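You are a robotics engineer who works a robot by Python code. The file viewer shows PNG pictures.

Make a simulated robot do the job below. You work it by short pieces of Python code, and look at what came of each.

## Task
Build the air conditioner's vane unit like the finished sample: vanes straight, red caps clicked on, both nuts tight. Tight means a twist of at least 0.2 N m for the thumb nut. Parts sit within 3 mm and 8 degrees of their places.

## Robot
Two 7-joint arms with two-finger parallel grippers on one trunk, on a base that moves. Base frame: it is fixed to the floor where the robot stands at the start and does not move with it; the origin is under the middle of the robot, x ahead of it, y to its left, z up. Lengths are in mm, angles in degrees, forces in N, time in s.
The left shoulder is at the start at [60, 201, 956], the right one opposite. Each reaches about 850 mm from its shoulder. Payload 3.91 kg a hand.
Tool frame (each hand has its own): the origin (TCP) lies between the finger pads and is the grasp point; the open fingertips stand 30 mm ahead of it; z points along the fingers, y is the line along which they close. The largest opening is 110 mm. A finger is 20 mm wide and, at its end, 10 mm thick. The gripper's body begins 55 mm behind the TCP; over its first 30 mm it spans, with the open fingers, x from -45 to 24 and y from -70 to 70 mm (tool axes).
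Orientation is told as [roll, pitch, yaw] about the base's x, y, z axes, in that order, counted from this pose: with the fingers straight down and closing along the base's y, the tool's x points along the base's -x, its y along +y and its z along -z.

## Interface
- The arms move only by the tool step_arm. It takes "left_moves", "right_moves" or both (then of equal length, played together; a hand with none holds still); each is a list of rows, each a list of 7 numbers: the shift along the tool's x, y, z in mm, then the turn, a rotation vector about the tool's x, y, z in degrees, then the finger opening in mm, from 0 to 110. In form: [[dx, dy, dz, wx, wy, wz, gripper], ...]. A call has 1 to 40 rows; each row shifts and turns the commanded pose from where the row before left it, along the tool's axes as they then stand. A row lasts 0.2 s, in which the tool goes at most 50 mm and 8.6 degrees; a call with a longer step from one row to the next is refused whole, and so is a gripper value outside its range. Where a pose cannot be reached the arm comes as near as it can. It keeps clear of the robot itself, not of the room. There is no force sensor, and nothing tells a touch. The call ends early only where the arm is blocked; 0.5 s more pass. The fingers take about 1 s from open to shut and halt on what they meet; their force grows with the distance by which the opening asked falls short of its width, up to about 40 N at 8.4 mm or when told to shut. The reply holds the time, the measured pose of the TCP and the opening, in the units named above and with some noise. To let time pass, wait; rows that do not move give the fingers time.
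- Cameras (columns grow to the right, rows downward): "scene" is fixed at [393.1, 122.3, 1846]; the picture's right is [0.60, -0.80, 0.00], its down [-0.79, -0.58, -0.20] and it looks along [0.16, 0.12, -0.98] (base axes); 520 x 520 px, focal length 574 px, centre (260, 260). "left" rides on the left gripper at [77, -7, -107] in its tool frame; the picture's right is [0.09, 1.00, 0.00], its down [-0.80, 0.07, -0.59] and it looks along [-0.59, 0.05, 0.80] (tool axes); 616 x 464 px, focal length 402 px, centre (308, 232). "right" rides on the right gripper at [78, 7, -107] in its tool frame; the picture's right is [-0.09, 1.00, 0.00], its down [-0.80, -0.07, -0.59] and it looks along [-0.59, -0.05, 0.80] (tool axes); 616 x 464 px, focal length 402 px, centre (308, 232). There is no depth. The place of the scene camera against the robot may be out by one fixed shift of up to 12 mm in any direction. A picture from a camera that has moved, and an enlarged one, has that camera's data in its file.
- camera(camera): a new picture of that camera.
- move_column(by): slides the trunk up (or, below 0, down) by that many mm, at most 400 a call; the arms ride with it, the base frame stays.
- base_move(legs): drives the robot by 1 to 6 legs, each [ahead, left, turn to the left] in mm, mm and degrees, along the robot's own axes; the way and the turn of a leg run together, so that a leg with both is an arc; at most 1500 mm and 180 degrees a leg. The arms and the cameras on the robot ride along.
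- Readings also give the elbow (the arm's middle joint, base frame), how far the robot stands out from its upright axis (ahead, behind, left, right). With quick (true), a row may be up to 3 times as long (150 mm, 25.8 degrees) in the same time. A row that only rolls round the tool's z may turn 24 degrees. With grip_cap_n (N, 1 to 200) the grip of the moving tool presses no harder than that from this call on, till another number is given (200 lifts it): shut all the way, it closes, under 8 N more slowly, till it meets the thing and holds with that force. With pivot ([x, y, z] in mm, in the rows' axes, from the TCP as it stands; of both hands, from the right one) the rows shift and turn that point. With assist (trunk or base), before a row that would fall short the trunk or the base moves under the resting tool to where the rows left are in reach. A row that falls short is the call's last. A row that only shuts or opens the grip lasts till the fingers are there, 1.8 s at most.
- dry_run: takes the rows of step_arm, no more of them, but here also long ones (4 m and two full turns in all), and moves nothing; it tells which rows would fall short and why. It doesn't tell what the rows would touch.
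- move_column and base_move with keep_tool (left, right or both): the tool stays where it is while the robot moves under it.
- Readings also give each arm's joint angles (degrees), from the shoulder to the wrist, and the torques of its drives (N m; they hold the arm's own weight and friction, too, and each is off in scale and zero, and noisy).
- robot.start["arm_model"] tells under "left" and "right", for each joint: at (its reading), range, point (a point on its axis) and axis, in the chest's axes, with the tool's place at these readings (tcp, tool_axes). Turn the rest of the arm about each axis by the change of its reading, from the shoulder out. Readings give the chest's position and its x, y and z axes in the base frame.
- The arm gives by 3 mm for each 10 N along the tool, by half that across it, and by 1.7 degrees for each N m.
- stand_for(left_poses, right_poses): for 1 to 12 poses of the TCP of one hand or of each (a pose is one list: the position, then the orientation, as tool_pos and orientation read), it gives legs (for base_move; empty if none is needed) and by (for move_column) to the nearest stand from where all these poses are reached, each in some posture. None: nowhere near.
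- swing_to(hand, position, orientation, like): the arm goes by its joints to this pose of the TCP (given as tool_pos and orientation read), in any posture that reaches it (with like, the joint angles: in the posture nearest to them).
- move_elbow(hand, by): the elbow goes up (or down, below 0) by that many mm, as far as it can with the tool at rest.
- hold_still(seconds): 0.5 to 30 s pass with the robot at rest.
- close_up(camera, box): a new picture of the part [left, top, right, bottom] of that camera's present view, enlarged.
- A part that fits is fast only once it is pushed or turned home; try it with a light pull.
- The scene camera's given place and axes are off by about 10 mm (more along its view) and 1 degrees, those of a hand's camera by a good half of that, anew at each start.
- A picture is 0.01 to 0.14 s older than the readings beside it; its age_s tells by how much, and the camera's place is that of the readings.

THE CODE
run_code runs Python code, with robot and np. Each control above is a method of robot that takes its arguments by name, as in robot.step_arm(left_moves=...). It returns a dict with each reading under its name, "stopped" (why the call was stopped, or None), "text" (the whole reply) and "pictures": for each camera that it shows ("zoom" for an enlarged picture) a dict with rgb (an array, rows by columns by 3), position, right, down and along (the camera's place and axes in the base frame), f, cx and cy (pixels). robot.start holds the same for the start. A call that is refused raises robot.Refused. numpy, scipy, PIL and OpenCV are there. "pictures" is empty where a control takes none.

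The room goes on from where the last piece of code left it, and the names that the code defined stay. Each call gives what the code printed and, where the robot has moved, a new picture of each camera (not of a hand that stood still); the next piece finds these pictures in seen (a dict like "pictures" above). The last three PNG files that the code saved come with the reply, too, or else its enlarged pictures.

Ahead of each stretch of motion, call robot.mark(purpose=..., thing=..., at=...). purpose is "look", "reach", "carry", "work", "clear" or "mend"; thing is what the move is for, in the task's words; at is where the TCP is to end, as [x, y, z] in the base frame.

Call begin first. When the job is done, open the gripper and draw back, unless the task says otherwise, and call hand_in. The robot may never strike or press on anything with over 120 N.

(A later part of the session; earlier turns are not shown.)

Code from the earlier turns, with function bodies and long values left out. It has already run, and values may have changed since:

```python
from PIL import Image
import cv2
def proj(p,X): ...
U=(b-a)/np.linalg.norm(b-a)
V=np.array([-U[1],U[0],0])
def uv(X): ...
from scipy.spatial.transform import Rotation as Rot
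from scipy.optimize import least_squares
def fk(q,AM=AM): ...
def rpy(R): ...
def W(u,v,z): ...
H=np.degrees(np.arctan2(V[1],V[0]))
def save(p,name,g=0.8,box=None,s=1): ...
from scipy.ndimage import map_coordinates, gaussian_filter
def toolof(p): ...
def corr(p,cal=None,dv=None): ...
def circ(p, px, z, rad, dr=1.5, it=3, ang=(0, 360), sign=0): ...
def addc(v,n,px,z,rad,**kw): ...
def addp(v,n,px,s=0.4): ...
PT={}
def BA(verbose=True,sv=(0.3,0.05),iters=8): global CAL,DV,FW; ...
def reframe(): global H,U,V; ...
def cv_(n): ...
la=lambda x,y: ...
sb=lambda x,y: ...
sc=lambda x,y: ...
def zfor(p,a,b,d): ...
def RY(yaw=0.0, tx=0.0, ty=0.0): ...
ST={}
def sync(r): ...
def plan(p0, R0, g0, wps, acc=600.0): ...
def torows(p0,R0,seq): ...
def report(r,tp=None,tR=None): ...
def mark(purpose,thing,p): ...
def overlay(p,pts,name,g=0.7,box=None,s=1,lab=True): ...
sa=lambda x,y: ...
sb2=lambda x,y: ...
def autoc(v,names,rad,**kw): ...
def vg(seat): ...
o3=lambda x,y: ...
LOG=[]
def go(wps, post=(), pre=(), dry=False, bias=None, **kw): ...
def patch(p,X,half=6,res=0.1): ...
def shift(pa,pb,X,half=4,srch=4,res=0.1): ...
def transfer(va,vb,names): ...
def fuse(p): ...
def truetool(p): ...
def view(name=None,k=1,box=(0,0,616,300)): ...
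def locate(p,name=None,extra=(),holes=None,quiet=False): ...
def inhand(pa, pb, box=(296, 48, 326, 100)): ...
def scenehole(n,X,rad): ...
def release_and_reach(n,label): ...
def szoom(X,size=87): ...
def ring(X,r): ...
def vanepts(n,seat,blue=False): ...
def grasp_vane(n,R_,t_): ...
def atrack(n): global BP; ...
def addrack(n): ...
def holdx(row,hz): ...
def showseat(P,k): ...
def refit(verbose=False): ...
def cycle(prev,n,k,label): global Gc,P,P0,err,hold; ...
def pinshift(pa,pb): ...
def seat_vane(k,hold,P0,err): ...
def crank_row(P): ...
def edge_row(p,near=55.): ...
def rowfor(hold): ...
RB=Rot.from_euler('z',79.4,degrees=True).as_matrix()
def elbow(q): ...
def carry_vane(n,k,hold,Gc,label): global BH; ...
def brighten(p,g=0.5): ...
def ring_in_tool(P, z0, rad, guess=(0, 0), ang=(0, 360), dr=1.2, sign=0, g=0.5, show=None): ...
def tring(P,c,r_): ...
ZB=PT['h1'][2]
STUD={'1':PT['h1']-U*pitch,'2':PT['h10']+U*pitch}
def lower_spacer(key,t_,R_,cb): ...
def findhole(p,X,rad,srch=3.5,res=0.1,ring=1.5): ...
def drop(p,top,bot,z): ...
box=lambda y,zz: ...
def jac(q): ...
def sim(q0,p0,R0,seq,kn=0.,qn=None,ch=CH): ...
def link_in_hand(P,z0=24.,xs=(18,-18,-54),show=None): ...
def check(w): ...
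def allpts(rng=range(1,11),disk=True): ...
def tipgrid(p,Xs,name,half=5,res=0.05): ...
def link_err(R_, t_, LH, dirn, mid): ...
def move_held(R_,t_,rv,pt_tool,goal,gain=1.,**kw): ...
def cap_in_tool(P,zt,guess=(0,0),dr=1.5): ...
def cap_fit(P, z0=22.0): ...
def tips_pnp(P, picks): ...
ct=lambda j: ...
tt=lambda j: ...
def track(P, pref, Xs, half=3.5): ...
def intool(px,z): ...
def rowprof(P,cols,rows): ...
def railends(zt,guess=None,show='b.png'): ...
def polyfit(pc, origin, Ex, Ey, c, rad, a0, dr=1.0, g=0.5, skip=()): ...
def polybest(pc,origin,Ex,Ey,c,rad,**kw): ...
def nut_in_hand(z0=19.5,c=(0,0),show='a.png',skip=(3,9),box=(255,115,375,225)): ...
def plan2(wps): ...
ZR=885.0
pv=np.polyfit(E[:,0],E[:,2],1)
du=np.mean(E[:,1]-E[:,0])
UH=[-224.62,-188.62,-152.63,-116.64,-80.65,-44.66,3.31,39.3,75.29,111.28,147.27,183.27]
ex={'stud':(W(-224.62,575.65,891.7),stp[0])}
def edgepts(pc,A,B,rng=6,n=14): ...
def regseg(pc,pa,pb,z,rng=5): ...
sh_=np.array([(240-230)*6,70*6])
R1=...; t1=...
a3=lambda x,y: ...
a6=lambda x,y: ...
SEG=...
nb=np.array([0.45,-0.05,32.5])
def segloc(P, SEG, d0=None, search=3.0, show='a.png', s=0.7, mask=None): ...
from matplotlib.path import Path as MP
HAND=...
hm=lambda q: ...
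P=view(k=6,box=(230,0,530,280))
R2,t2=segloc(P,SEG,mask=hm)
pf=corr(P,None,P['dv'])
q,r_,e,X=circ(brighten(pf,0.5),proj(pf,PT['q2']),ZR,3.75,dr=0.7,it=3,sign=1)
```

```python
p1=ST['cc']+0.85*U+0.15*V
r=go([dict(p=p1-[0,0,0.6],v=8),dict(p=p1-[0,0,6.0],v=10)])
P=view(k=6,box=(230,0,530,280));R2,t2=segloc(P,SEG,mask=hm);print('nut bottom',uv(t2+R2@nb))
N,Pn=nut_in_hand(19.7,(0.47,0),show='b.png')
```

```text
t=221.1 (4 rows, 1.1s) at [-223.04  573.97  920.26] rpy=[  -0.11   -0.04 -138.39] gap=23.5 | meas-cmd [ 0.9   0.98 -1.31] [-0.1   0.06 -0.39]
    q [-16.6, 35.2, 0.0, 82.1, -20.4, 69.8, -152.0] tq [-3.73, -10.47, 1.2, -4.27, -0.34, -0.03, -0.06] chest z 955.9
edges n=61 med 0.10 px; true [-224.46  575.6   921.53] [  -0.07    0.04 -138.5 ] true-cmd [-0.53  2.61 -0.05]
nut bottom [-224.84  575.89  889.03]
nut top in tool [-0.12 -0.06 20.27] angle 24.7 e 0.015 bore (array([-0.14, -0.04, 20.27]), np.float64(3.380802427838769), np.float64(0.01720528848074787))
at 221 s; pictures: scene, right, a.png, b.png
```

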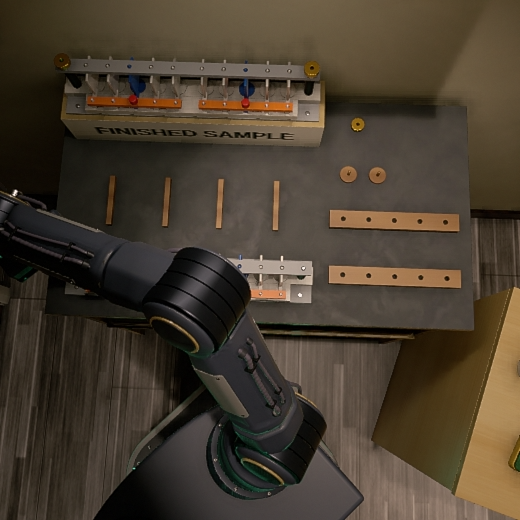

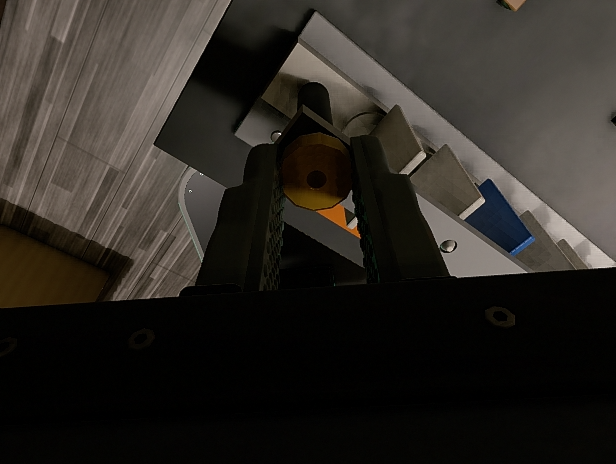

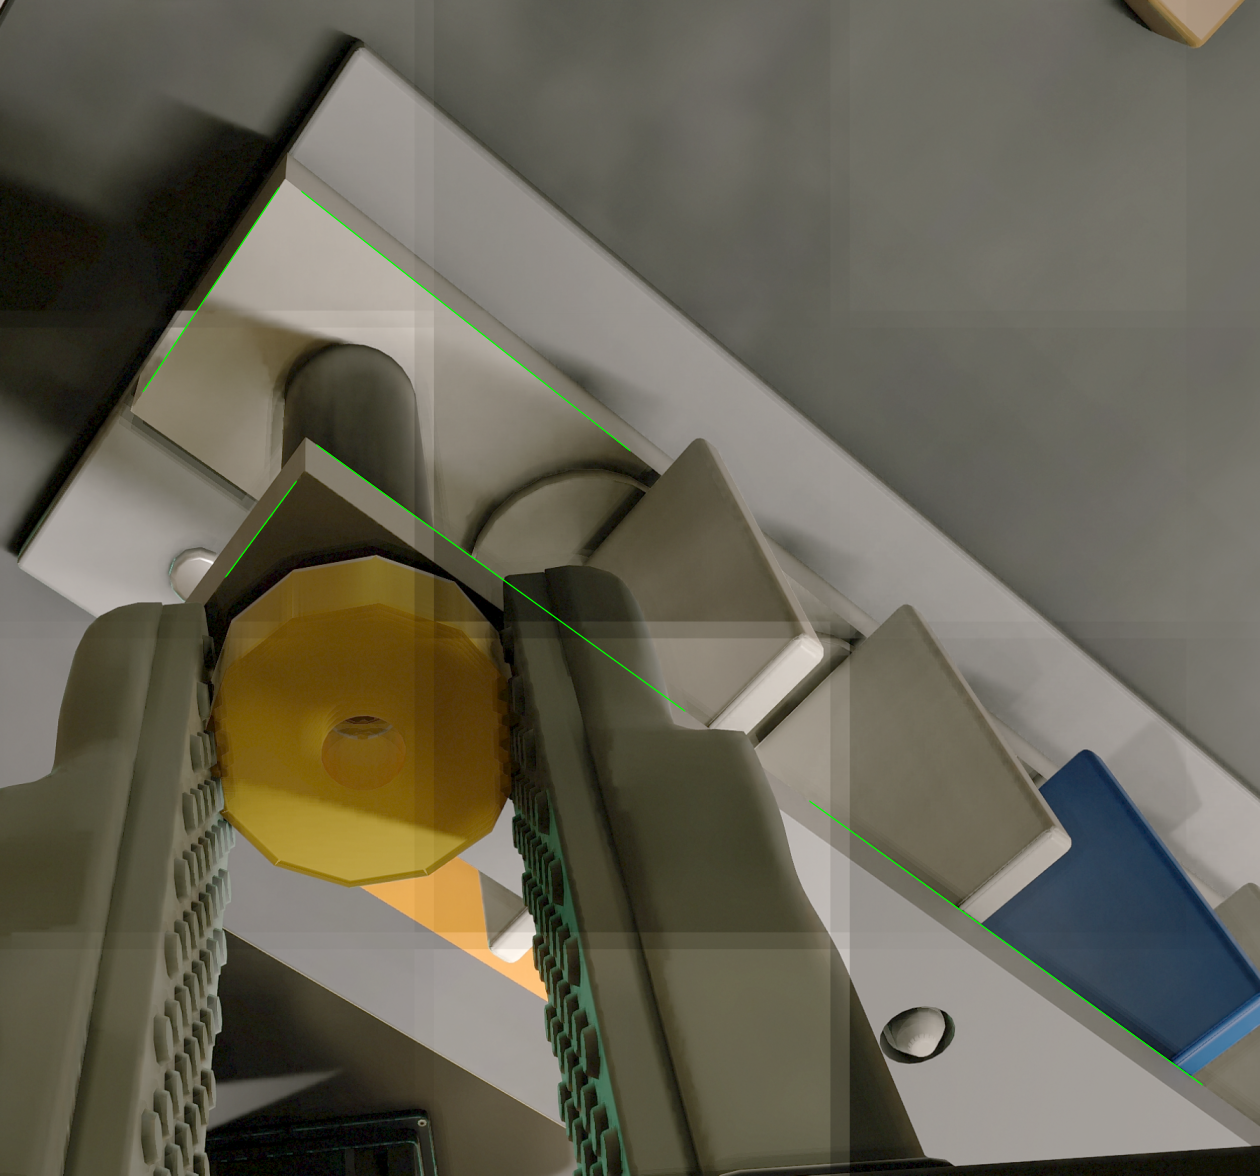

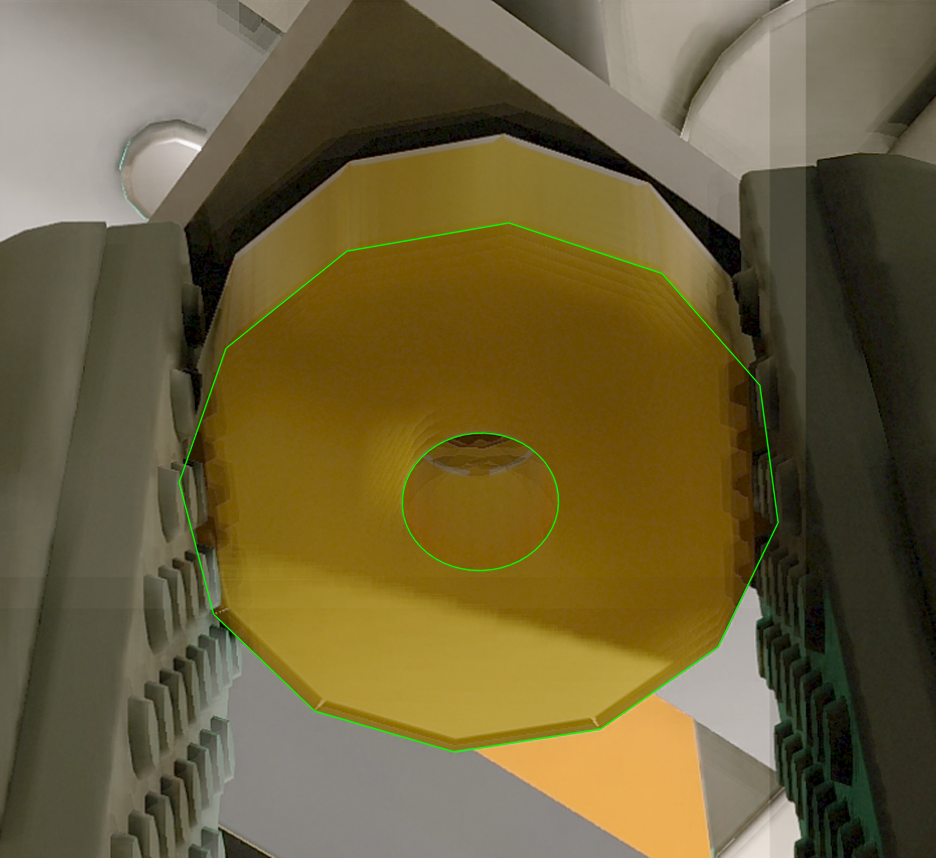

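```python
def goseq(seq,quiet=False,**kw):
    rows=torows(ST['cc'],ST['cR'],seq);rows=[[0. if abs(x)<1e-9 else x for x in r_] for r_ in rows]
    r=robot.step_arm(right_moves=rows,**kw)
    ST.update(cc=seq[-1][0],cR=seq[-1][1],g=seq[-1][2]);t,R=sync(r)
    e=uv(t-ST['cc']);er=uv(np.degrees(Rot.from_matrix(R@ST['cR'].T).as_rotvec()))
    LOG.append(dict(cc=ST['cc'],cR=ST['cR'],p=t,R=R,q=np.array(r['right_joint angles']),tq=np.array(r['right_joint torques']),seq=seq,time=r['time']))
    print('t=%.1f at %s yaw %.1f gap=%.1f | meas-cmd %s %s'%(r['time'],uv(t),(rpy(R)[2]-H+180)%360-180,r['right_finger_gap'],e,er),'\n    q',r['right_joint angles'],'tq',r['right_joint torques'])
    if r['stopped']: print(r['text']);raise RuntimeError('stopped')
    return r
def twist(steps,g=0,**kw):
    # each step: degrees clockwise, or (degrees, mm down)
    p,R=ST['cc'],ST['cR'];seq=[]
    for s in steps:
        a,dz=s if isinstance(s,tuple) else (s,0)
        if dz:p=p-[0,0,dz]
        R=R@Rot.from_euler('z',a,degrees=True).as_matrix();seq.append((p,R,g))
    return goseq(seq,**kw)
mark('work','left thumb nut',ST['cc']-[0,0,3])
r=twist([(8,0.3),18,20,20,18,(6,0.3)])
P=view(k=3,box=(120,0,530,290));pc=corr(P)
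overlay(pc,{k:np.array(v) for k,v in SEG.items()},'a.png',0.5)
N,Pn=nut_in_hand(20,(0,0),show='b.png')
```

```text
t=222.6 at [-225.75  572.8   921.04] yaw 132.0 gap=23.1 | meas-cmd [-1.81 -0.19  0.07] [-0.11  0.23  0.02] 
    q [-29.0, 36.5, -19.2, 82.0, -8.7, 67.7, -70.8] tq [-3.05, -10.1, -1.15, -3.82, -0.71, 1.38, 0.07]
nut top in tool [-2.41 -0.17 23.61] angle 24.2 e 0.080 bore (array([-2.55,  0.2 , 23.61]), np.float64(3.5621478530026223), np.float64(0.13370876084258798))
at 223 s; pictures: scene, right, a.png, b.png
```

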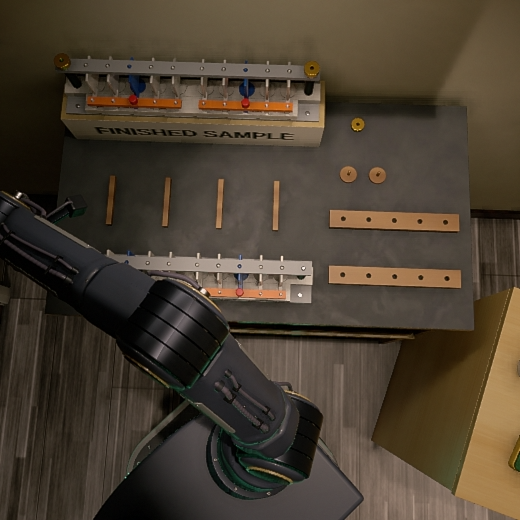

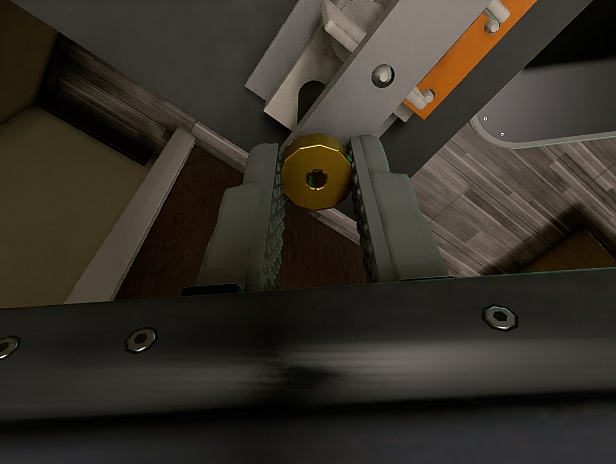

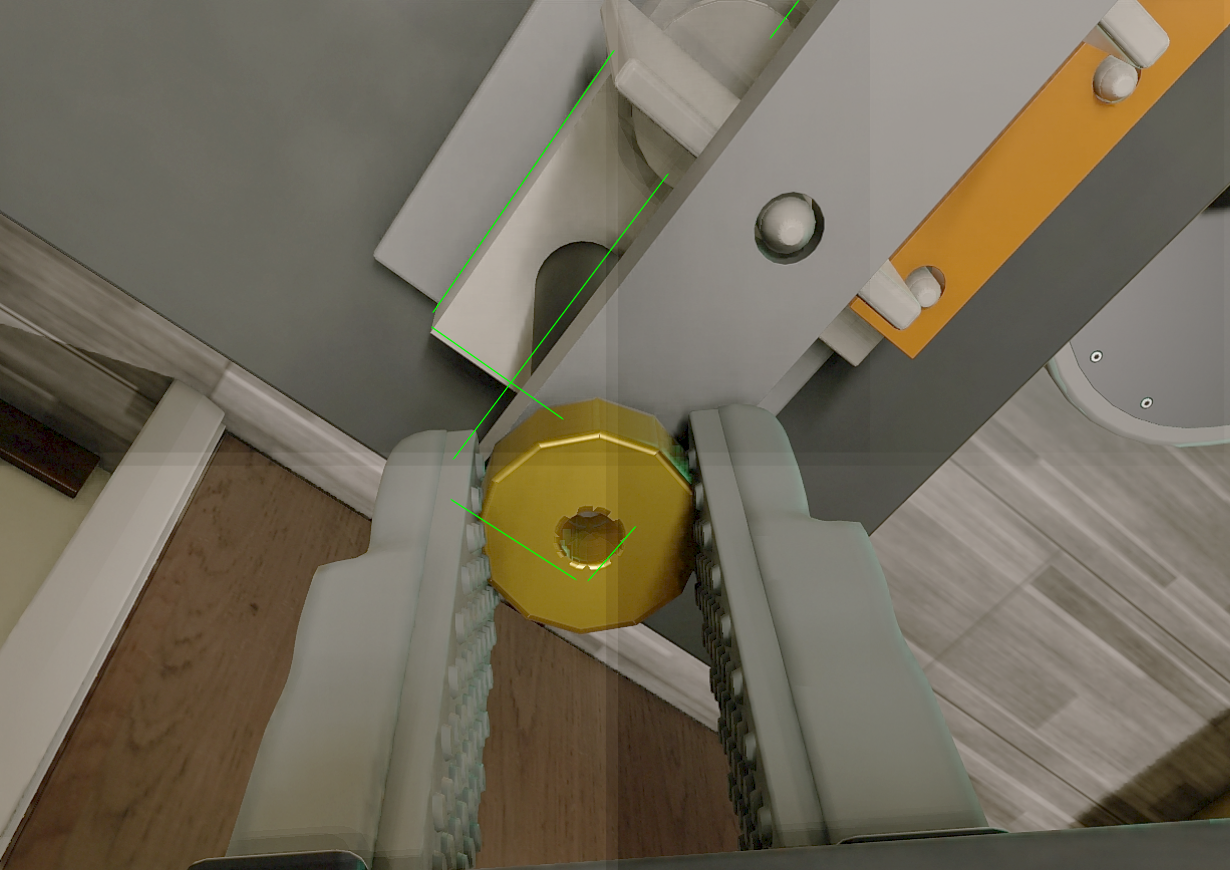

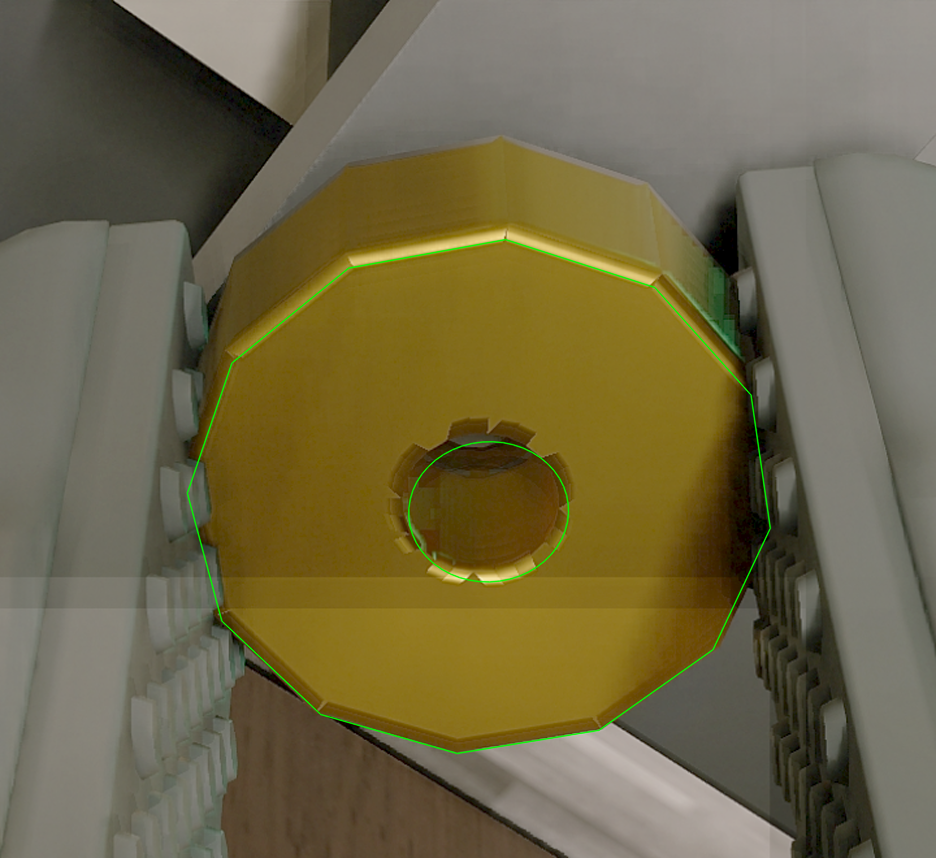

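```python
def railv(u): return np.polyval(pv,u)+0.13
def ENDSEG(side,cam):
    sg=-1 if side=='1' else 1;u0=uv(STUD[side])[0];ue=u0+du+sg*14.03;ub=u0+sg*21.0;c=uv(cam);S_={}
    ui=u0-sg*110
    for nm,s_ in (('f',1),('n',-1)):
        for j,(a,b) in enumerate(((ue-sg,u0-sg*15),(u0-sg*15,u0-sg*55),(u0-sg*55,ui))):
            S_['t%s%d'%(nm,j)]=(W(a,railv(a)+11*s_,ZR),W(b,railv(b)+11*s_,ZR))
            if (c[1]-575.67)*s_>25:S_['b%s%d'%(nm,j)]=(W(a,railv(a)+11*s_,877),W(b,railv(b)+11*s_,877))
        S_['B'+nm]=(W(ub-sg*2,575.66+16*s_,ZB),W(u0-sg*(30 if s_>0 else 18),575.66+16*s_,ZB))
    S_['te']=(W(ue,railv(ue)-10,ZR),W(ue,railv(ue)+10,ZR));S_['Be']=(W(ub,575.66-15,ZB),W(ub,575.66+15,ZB))
    boxes=[((min(ue,ui-sg*200),564.6,877),(max(ue,ui-sg*200),586.8,885)),((u0-8,567.6,817.3),(u0+8,583.7,877))]+[((u-1.7,552.5,822),(u+1.7,598.8,875)) for u in UH[1:-1]]
    out={}
    for k,(A,B) in S_.items():
        X=np.linspace(A,B,30);ok=[]
        for x in X:
            x=uv(x);L=x+(c-x)*np.linspace(0.006,0.45,300)[:,None]
            ok.append(not any(((L>np.array(a)+0.05)&(L<np.array(b)-0.05)).all(1).any() for a,b in boxes))
        best=(0,0);i=0
        while i<30:
            j=i
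            while j<30 and ok[j]:j+=1
            if j-i>best[1]-best[0]:best=(i,j)
            i=j+1
        if best[1]-best[0]>=7:out[k]=(X[best[0]+1],X[best[1]-2])
    return out
def sideload(r=None):
    r=r or ST['r'];q=np.array(r['right_joint angles']);tq=np.array(r['right_joint torques']);_,ax=None,None
    p,R,J=jac(q);Jp=(RB@J[:3])*180/np.pi/1000;Jr=RB@J[3:]*180/np.pi/300
    Jn=Jp+np.cross(Jr.T,RB@R[:,2]*0.026).T
    A=np.stack([U@Jn,V@Jn],1)[4:6];F=np.linalg.solve(A,tq[4:6]-[-0.09,-0.02]);return F
print('hand pushes nut with (u,v) N',sideload())
def nutloc(side,nt=(-0.2,-0.1,20.3),show='a.png'):
    P=view(k=4,box=(100,0,560,285));R_,t_=segloc(P,ENDSEG(side,corr(P)['position']),mask=hm,search=4.2,show=show,s=0.7)
    x=uv(t_+R_@np.array(nt));print('nut top',x,'off stud',(x-uv(STUD[side]))[:2]);return P,R_,t_
P,R2,t2=nutloc('1')
```

```text
hand pushes nut with (u,v) N [ 6.71 -0.39]
edges n=98 med 0.10 px; true [-224.3   575.8   921.87] [  0.05  -0.2  132.01] true-cmd [-0.37  2.81  0.9 ]
nut top [-224.56  575.68  901.57] off stud [0.06 0.02]
at 223 s; pictures: a.png
```

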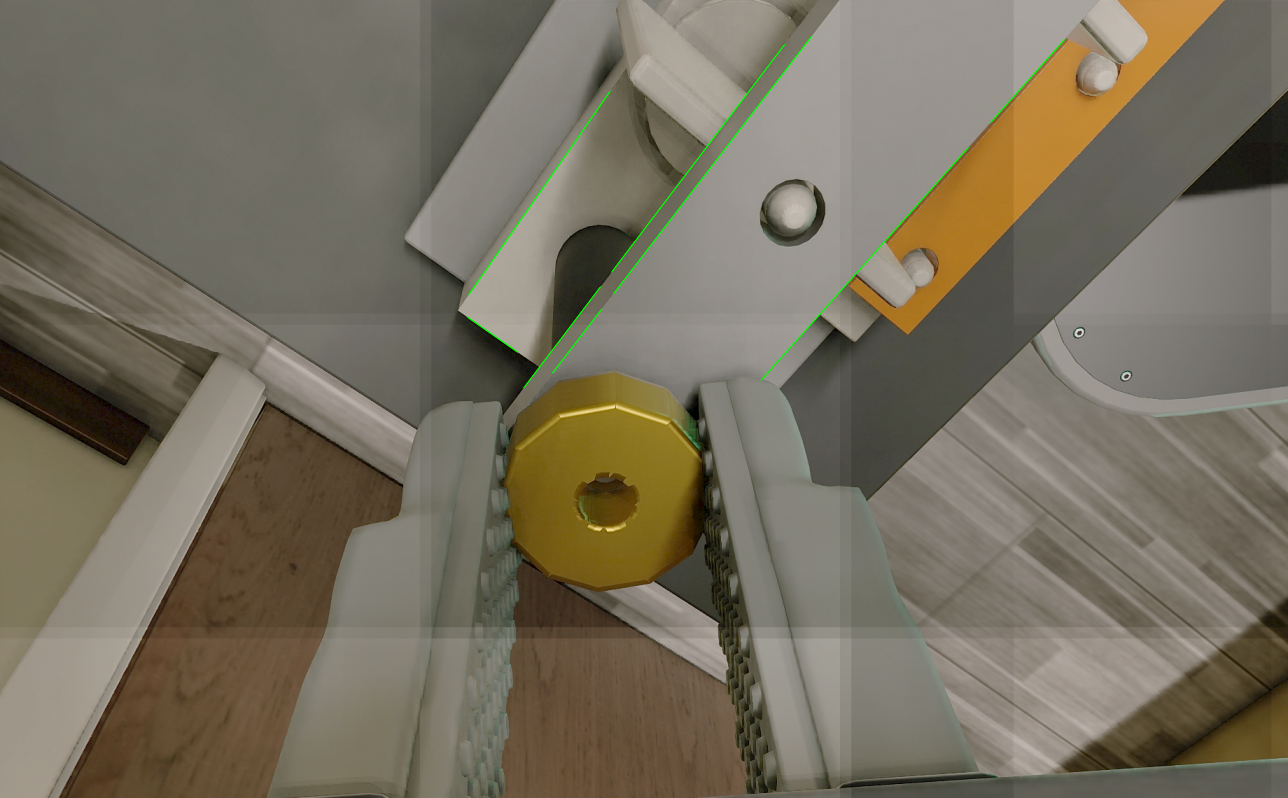

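```python
def twist(steps,g=0,**kw):
    # each step: degrees clockwise, or (degrees, shift in u,v,z)
    p,R=ST['cc'],ST['cR'];seq=[]
    for s in steps:
        a,d=s if isinstance(s,tuple) else (s,None)
        if d is not None:p=p+d[0]*U+d[1]*V+np.array([0,0,d[2]])
        R=R@Rot.from_euler('z',a,degrees=True).as_matrix();seq.append((p,R,g))
    r=goseq(seq,**kw);print('    side load',sideload());return r
r=twist([(8,(-0.9,0,-0.2)),19,20,20,20,20,20,(8,(0,0,-0.2))])
P,R2,t2=nutloc('1')
Pn=view(k=6,box=(255,115,375,225));save(Pn,'b.png',0.5,s=1.3)
```

```text
t=224.5 at [-225.96  575.27  919.9 ] yaw -3.4 gap=23.0 | meas-cmd [-1.12  2.28 -0.67] [ 0.09  0.09 -0.37] 
    q [-46.7, 44.7, -50.3, 81.9, 13.8, 68.3, 48.0] tq [-5.75, -8.87, -0.57, -4.66, 0.35, 0.3, 0.05]
    side load [-0.48 -2.43]
edges n=112 med 0.10 px; true [-224.57  575.47  921.88] [ 0.04 -0.01 -3.18] true-cmd [0.27 2.48 1.3 ]
nut top [-224.47  575.67  901.58] off stud [0.15 0.02]
at 224 s; pictures: scene, right, a.png, b.png
```

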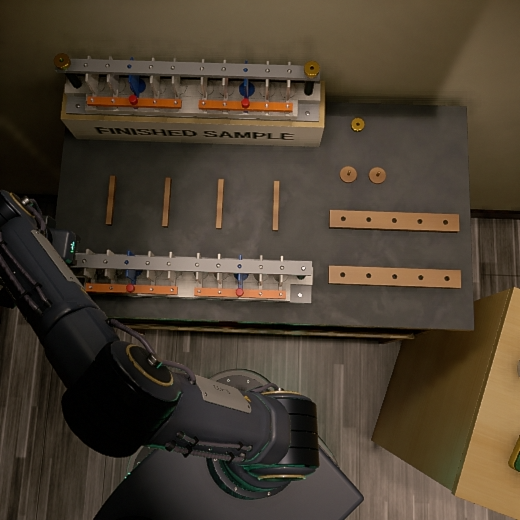

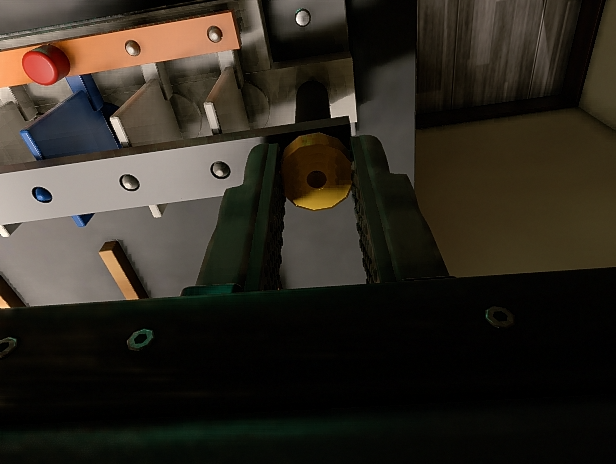

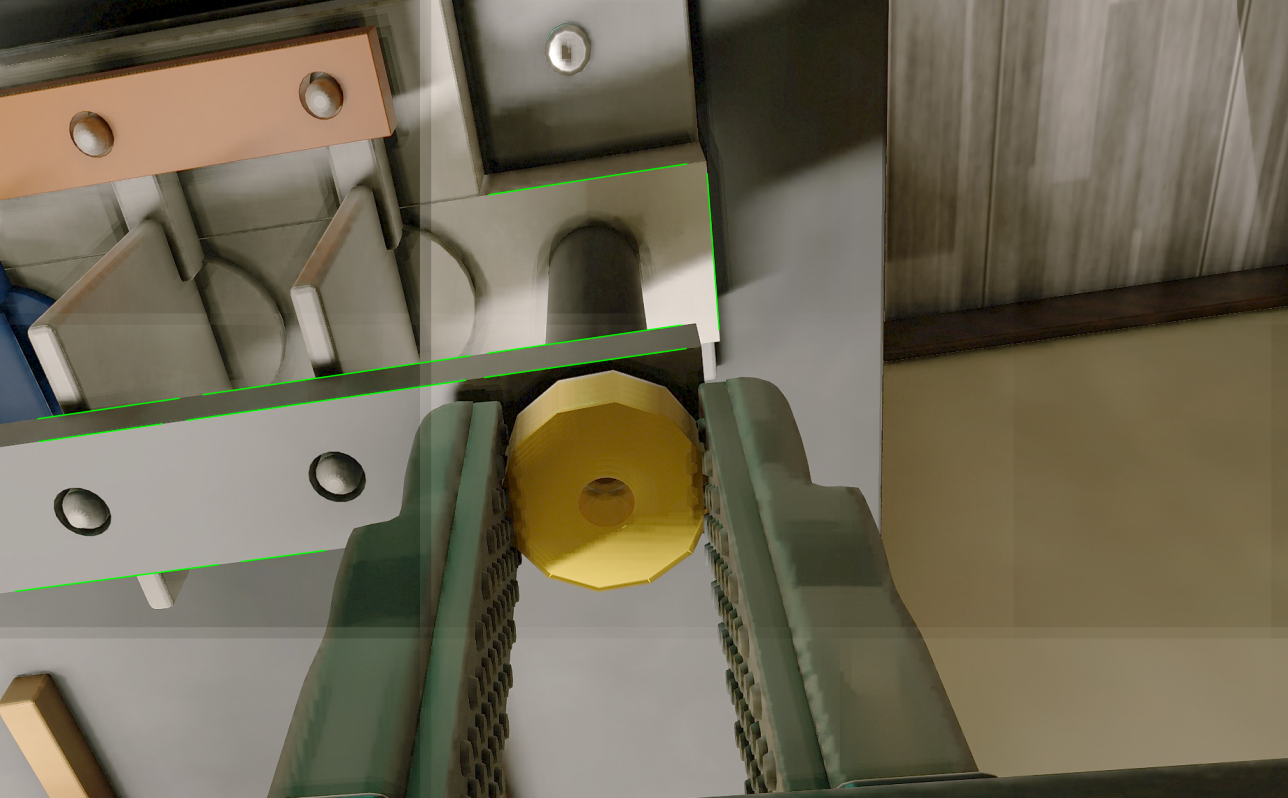

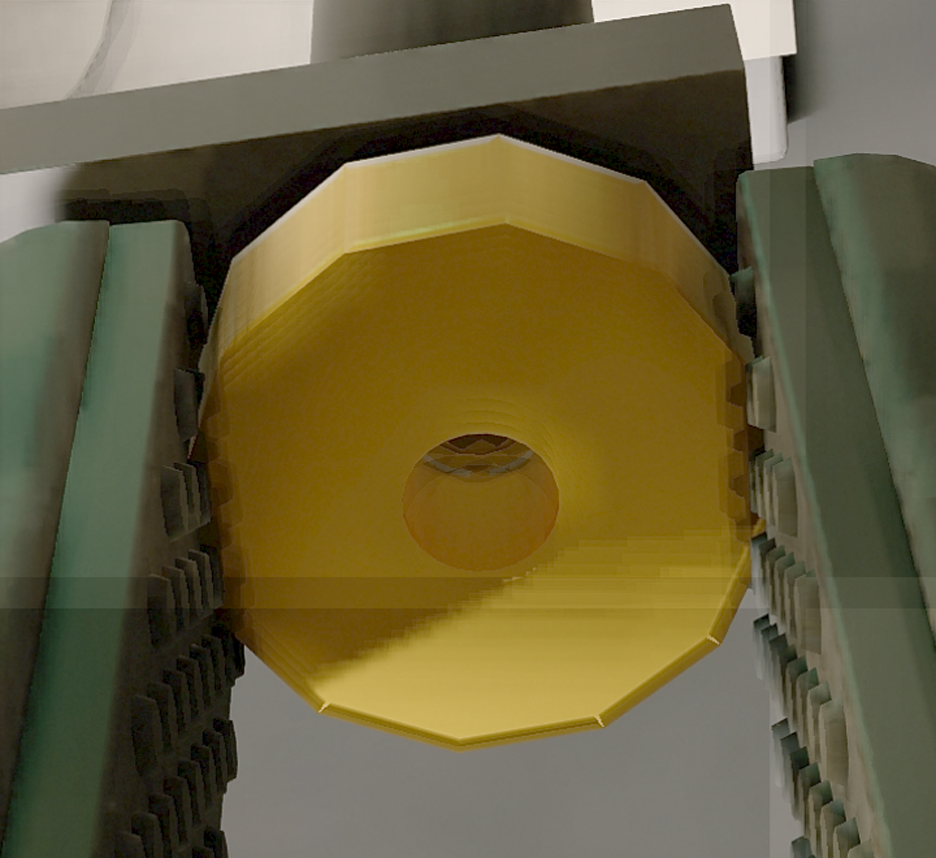

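```python
Pb=view(k=6,box=(290,155,342,200));pc=corr(Pb);Rt,tt_=toolof(Pb)
pts={'top':tring(Pb,(-0.15,-0.05,20.3),3.38)}
im0=Pb['rgb'];save(Pb,'b.png',0.5,s=3)
for z in (28,29,30,31):
    a=np.radians(np.linspace(150,210,9));
    print(z,[ (proj(pc,tt_+Rt@np.array([-0.15-rr,-0.05,z]))*3).round(0) for rr in (2.0,3.0,3.38)])
```

```text
28 [array([478., 337.]), array([482., 381.]), array([484., 398.])]
29 [array([477., 312.]), array([481., 357.]), array([483., 374.])]
30 [array([476., 288.]), array([480., 333.]), array([482., 349.])]
31 [array([475., 265.]), array([479., 309.]), array([481., 325.])]
at 224 s; pictures: b.png
```

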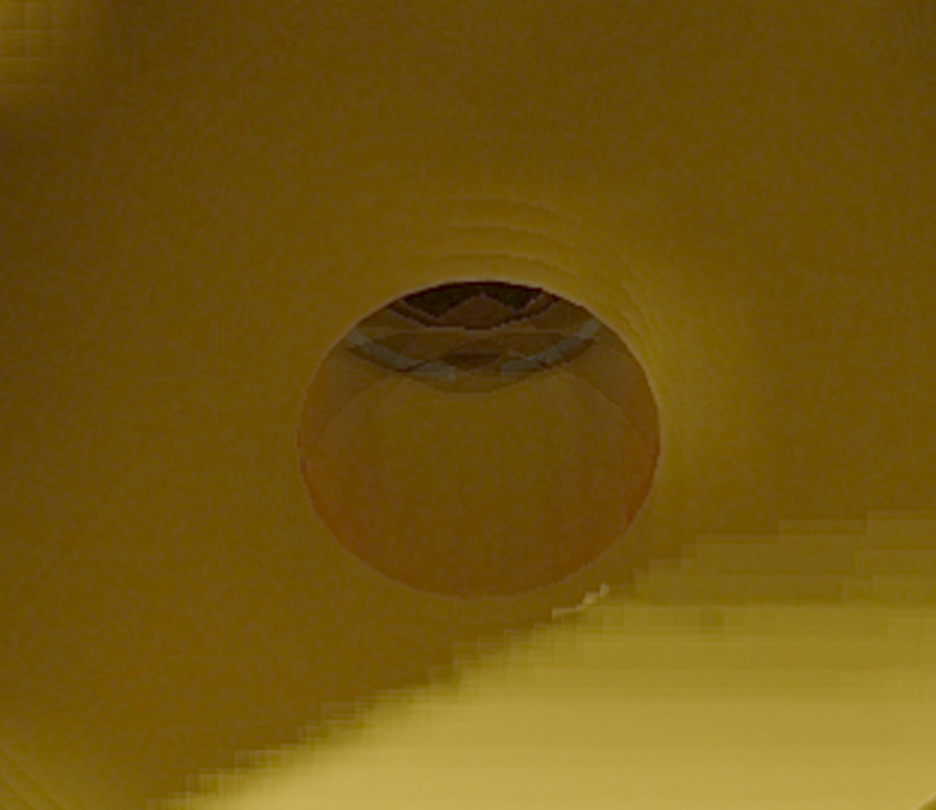

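```python
print([l for l in ST['r']['text'].split('\n') if 'allow' in l or 'elbow' in l],uv(ST['r']['right_elbow']),uv(ST['r']['left_tool_pos']))
def mkseq(steps,g=0,p=None,R=None):
    p=ST['cc'] if p is None else p;R=ST['cR'] if R is None else R;seq=[]
    for s in steps:
        a,d=s if isinstance(s,tuple) else (s,None)
        if d is not None:p=p+d[0]*U+d[1]*V+np.array([0,0,d[2]])
        R=R@Rot.from_euler('z',a,degrees=True).as_matrix();seq.append((p,R,g))
    return seq
seq=mkseq([20]*6)
Q=sim(ST['r']['right_joint angles'],ST['cc'],ST['cR'],seq)
for q in Q:print(q.round(),elbow(q).round(),[uv(RB@x+[131,29.5,955.5]).round() for x in fk(q)[2][4:6]])
print(robot.dry_run(right_moves=[[0,0,0,0,0,20,0]]*6)['text'])
```

```text
['left_elbow: [-122.4, 211.5, 1278.4]', 'right_elbow: [292.2, 225.5, 1239.6]', "right joints allow a turn about the tool's z of: [150.0, -250.0]"] [ -17.95  368.66 1239.6 ] [-351.57  315.45 1078.3 ]
[-47.  45. -50.  82.  14.  68.  48.] [ -18.  367. 1241.] [array([ -83.,  433., 1205.]), array([-222.,  574., 1127.])]
[-49.  47. -55.  82.  18.  69.  65.] [ -28.  356. 1237.] [array([ -90.,  426., 1202.]), array([-222.,  574., 1127.])]
[-51.  49. -60.  82.  22.  70.  82.] [ -38.  345. 1232.] [array([ -97.,  418., 1198.]), array([-222.,  574., 1127.])]
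[-53.  52. -64.  82.  26.  71.  99.] [ -49.  334. 1225.] [array([-104.,  410., 1194.]), array([-222.,  574., 1127.])]
[-54.  54. -69.  82.  31.  73. 116.] [ -60.  323. 1218.] [array([-112.,  403., 1189.]), array([-222.,  574., 1127.])]
[-55.  57. -73.  82.  35.  75. 133.] [ -71.  313. 1209.] [array([-120.,  396., 1183.]), array([-222.,  574., 1127.])]
[-56.  60. -77.  82.  39.  77. 151.] [ -82.  304. 1198.] [array([-127.,  390., 1176.]), array([-222.,  574., 1127.])]
every row is in reach
at 224 s; pictures: scene
```

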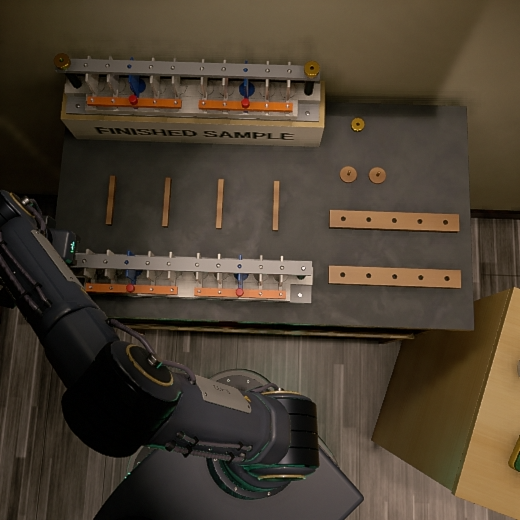

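```python
def tipdepth(show='b.png'):
    Pb=view(k=6,box=(290,155,342,200));pc=corr(Pb);Rt,tt_=toolof(Pb)
    im=Pb['rgb'].astype(np.float32);lo,hi=np.percentile(im[85:205,95:225],(0.5,97));out=np.clip((im-lo)/(hi-lo+1e-6),0,1)**0.7*255
    pc['rgb']=out.astype(np.uint8);ims=cv2.resize(pc['rgb'],None,fx=3,fy=3,interpolation=cv2.INTER_CUBIC)
    for z in range(24,31):
        q=proj(pc,tt_+Rt@np.array([-2.15,-0.05,z]))*3;cv2.line(ims,(700,int(q[1])),(730,int(q[1])),(0,255,0),1);cv2.putText(ims,str(z),(735,int(q[1])+5),0,0.5,(0,255,0),1)
    Image.fromarray(ims[200:680,220:800]).save(show)
r=twist([(8,(0,0.3,-0.15)),20,22,22,22,18,(8,(0,0,-0.15))])
P,R2,t2=nutloc('1');tipdepth()
```

```text
t=226.2 at [-223.9   573.79  920.16] yaw -123.3 gap=23.0 | meas-cmd [ 0.93  0.5  -0.12] [-0.16 -0.2  -0.34] 
    q [-56.3, 60.6, -78.2, 82.0, 39.9, 77.3, 150.3] tq [-5.48, -9.63, -3.92, -5.02, 0.35, -0.49, 0.06]
    side load [-2.66  0.93]
edges n=72 med 0.09 px; true [-224.5   575.71  920.65] [  -0.08   -0.1  -123.29] true-cmd [0.34 2.42 0.38]
nut top [-224.37  575.47  900.35] off stud [ 0.24 -0.18]
at 226 s; pictures: scene, right, a.png, b.png
```

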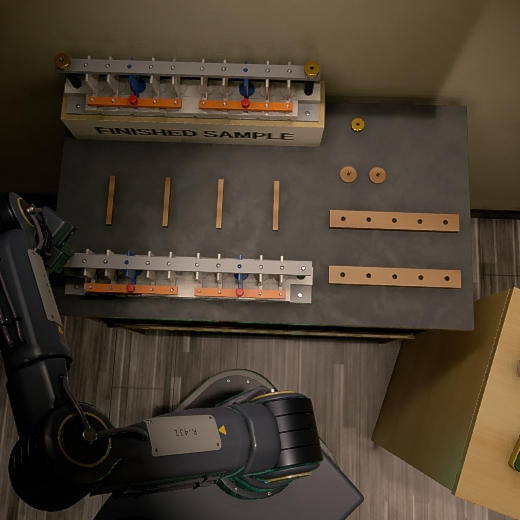

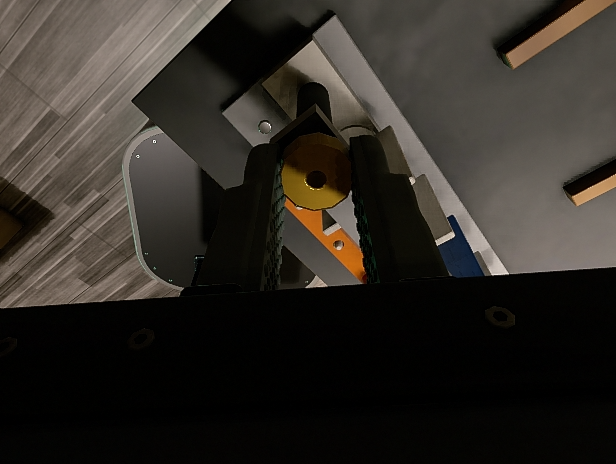

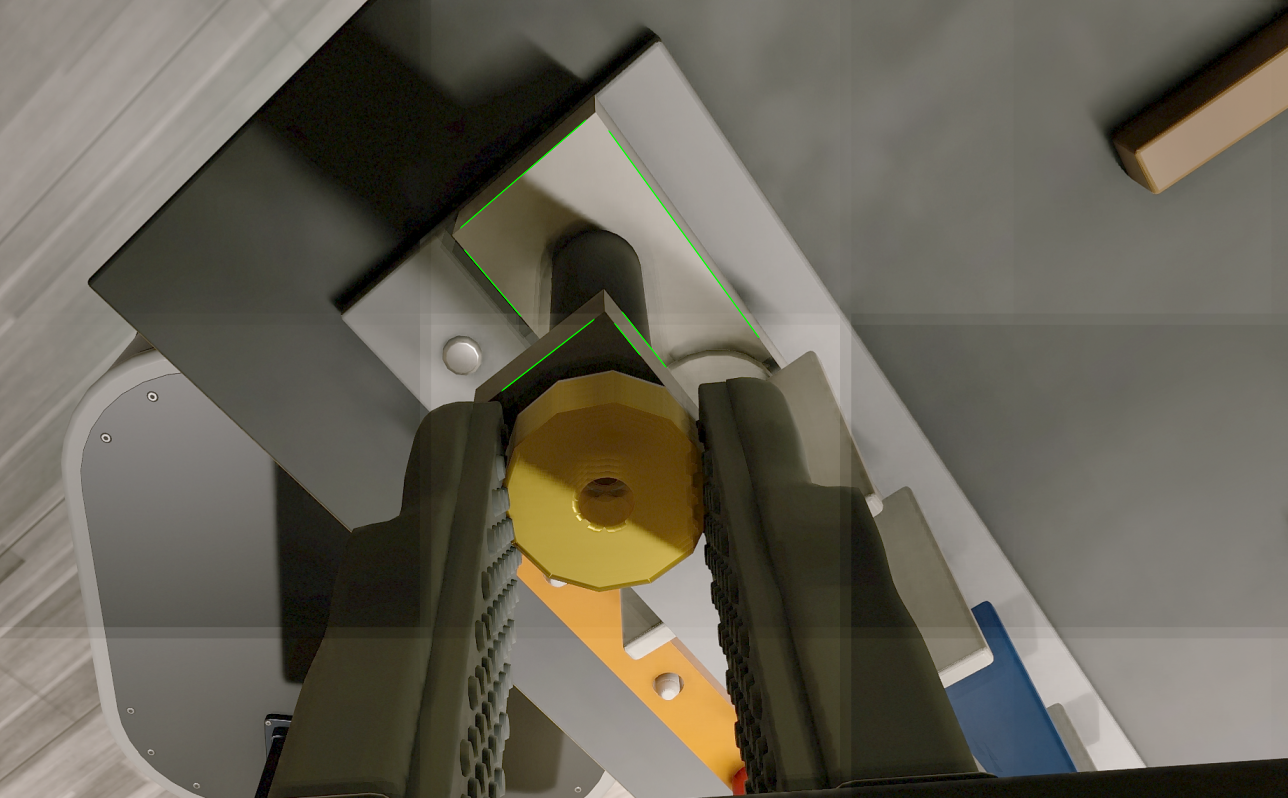

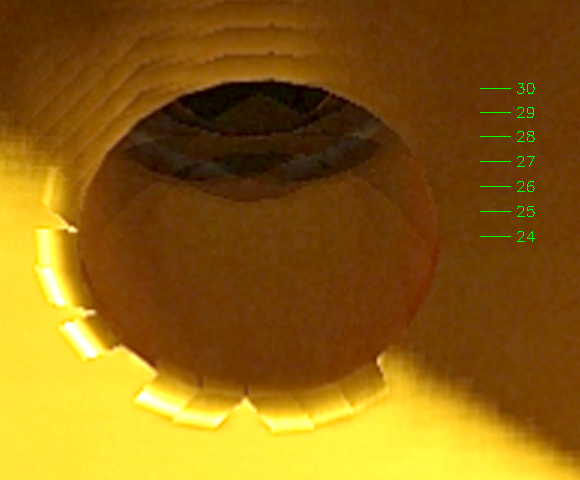

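```python
def rewind(total,g=36):
    n=int(np.ceil((total-36)/23.5));steps=[-6,-16]+[-(total-44)/n]*n+[-16,-6]
    seq=[(ST['cc'],ST['cR'],g)]+mkseq(steps,g)
    return goseq(seq)
r=rewind(335.5)
N,Pn=nut_in_hand(19.3,(0.3,0),show='b.png')
```

```text
t=230.6 at [-224.77  574.27  919.99] yaw -147.8 gap=36.1 | meas-cmd [ 0.06  0.98 -0.29] [-0.1  -0.1  -0.25] 
    q [-17.4, 35.4, -1.1, 82.1, -19.9, 69.6, -143.1] tq [-4.38, -9.56, 1.96, -4.53, -0.08, 0.06, -0.02]
nut top in tool [-0.63 -0.35 20.28] angle -0.3 e 0.010 bore (array([-0.65, -0.34, 20.28]), np.float64(3.3793577763725344), np.float64(0.010134681644864418))
at 231 s; pictures: scene, right, b.png
```

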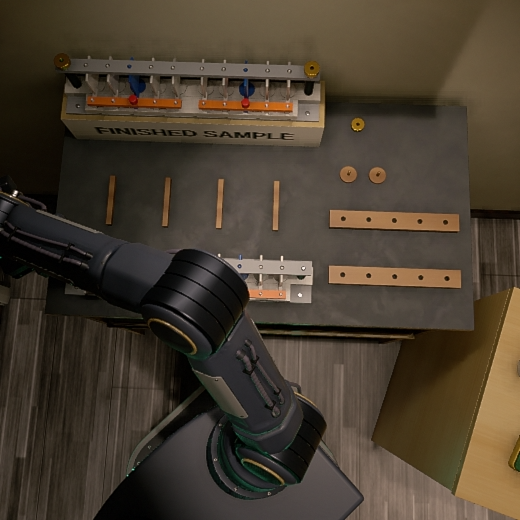

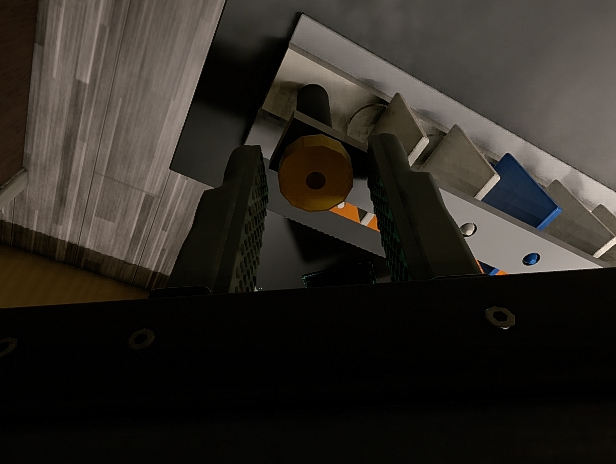

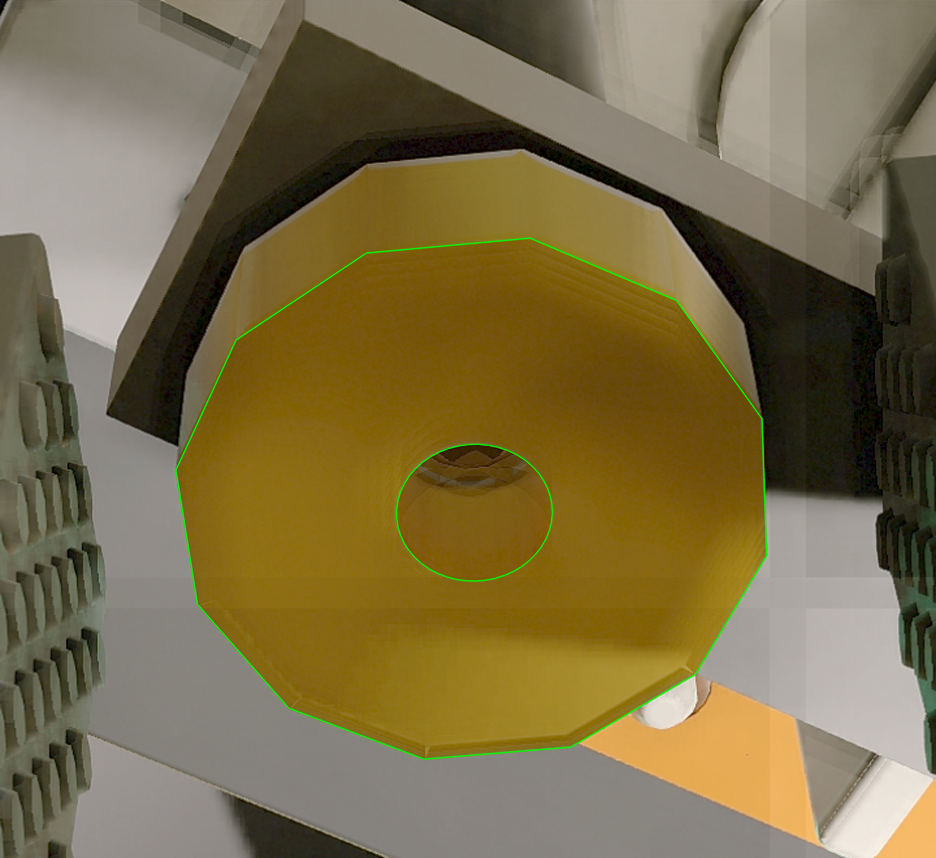

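```python
def stroke(total,d0=(0,0,0),pitch=1.0,close=True):
    # close on the nut (with a small centring shift), then roll clockwise, following the thread down
    seq=[]
    if close:
        p=ST['cc']+ST['cR']@np.array(d0,float)
        seq=[(p,ST['cR'],30.),(p,ST['cR'],0.)] if np.any(d0) else [(p,ST['cR'],0.)]
    else:p=ST['cc']
    n=int(np.ceil((total-48)/23));dz=total/360*pitch/2
    steps=[(8,(0,0,-dz)),16]+[(total-48)/n]*n+[16,(8,(0,0,-dz))]
    r=goseq(seq+mkseq(steps,0,p,ST['cR']));print('    side load',sideload());return r
r=stroke(335,d0=(-0.45,-0.2,0.4))
N,Pn=nut_in_hand(20,(-0.1,0),show='c.png')
P,R2,t2=nutloc('1',nt=N);tipdepth()
```

```text
t=235.6 at [-224.39  573.46  917.02] yaw -122.9 gap=24.8 | meas-cmd [ 0.37  0.66 -1.92] [ 0.04 -0.05 -0.4 ] 
    q [-56.3, 60.6, -78.0, 82.2, 39.8, 76.6, 149.9] tq [-4.76, -10.04, -3.87, -4.08, -0.05, -0.33, -0.01]
    side load [-0.77  1.12]
nut top in tool [-0.75 -0.03 18.89] angle -0.3 e 0.010 bore (array([-0.91, -0.2 , 18.89]), np.float64(3.53401746486075), np.float64(0.09066642245995782))
edges n=67 med 0.08 px; true [-225.22  576.1   918.87] [   0.1     0.17 -122.9 ] true-cmd [-0.46  3.3  -0.07]
nut top [-224.63  575.73  899.98] off stud [-0.01  0.07]
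at 236 s; pictures: scene, right, c.png, a.png, b.png
```

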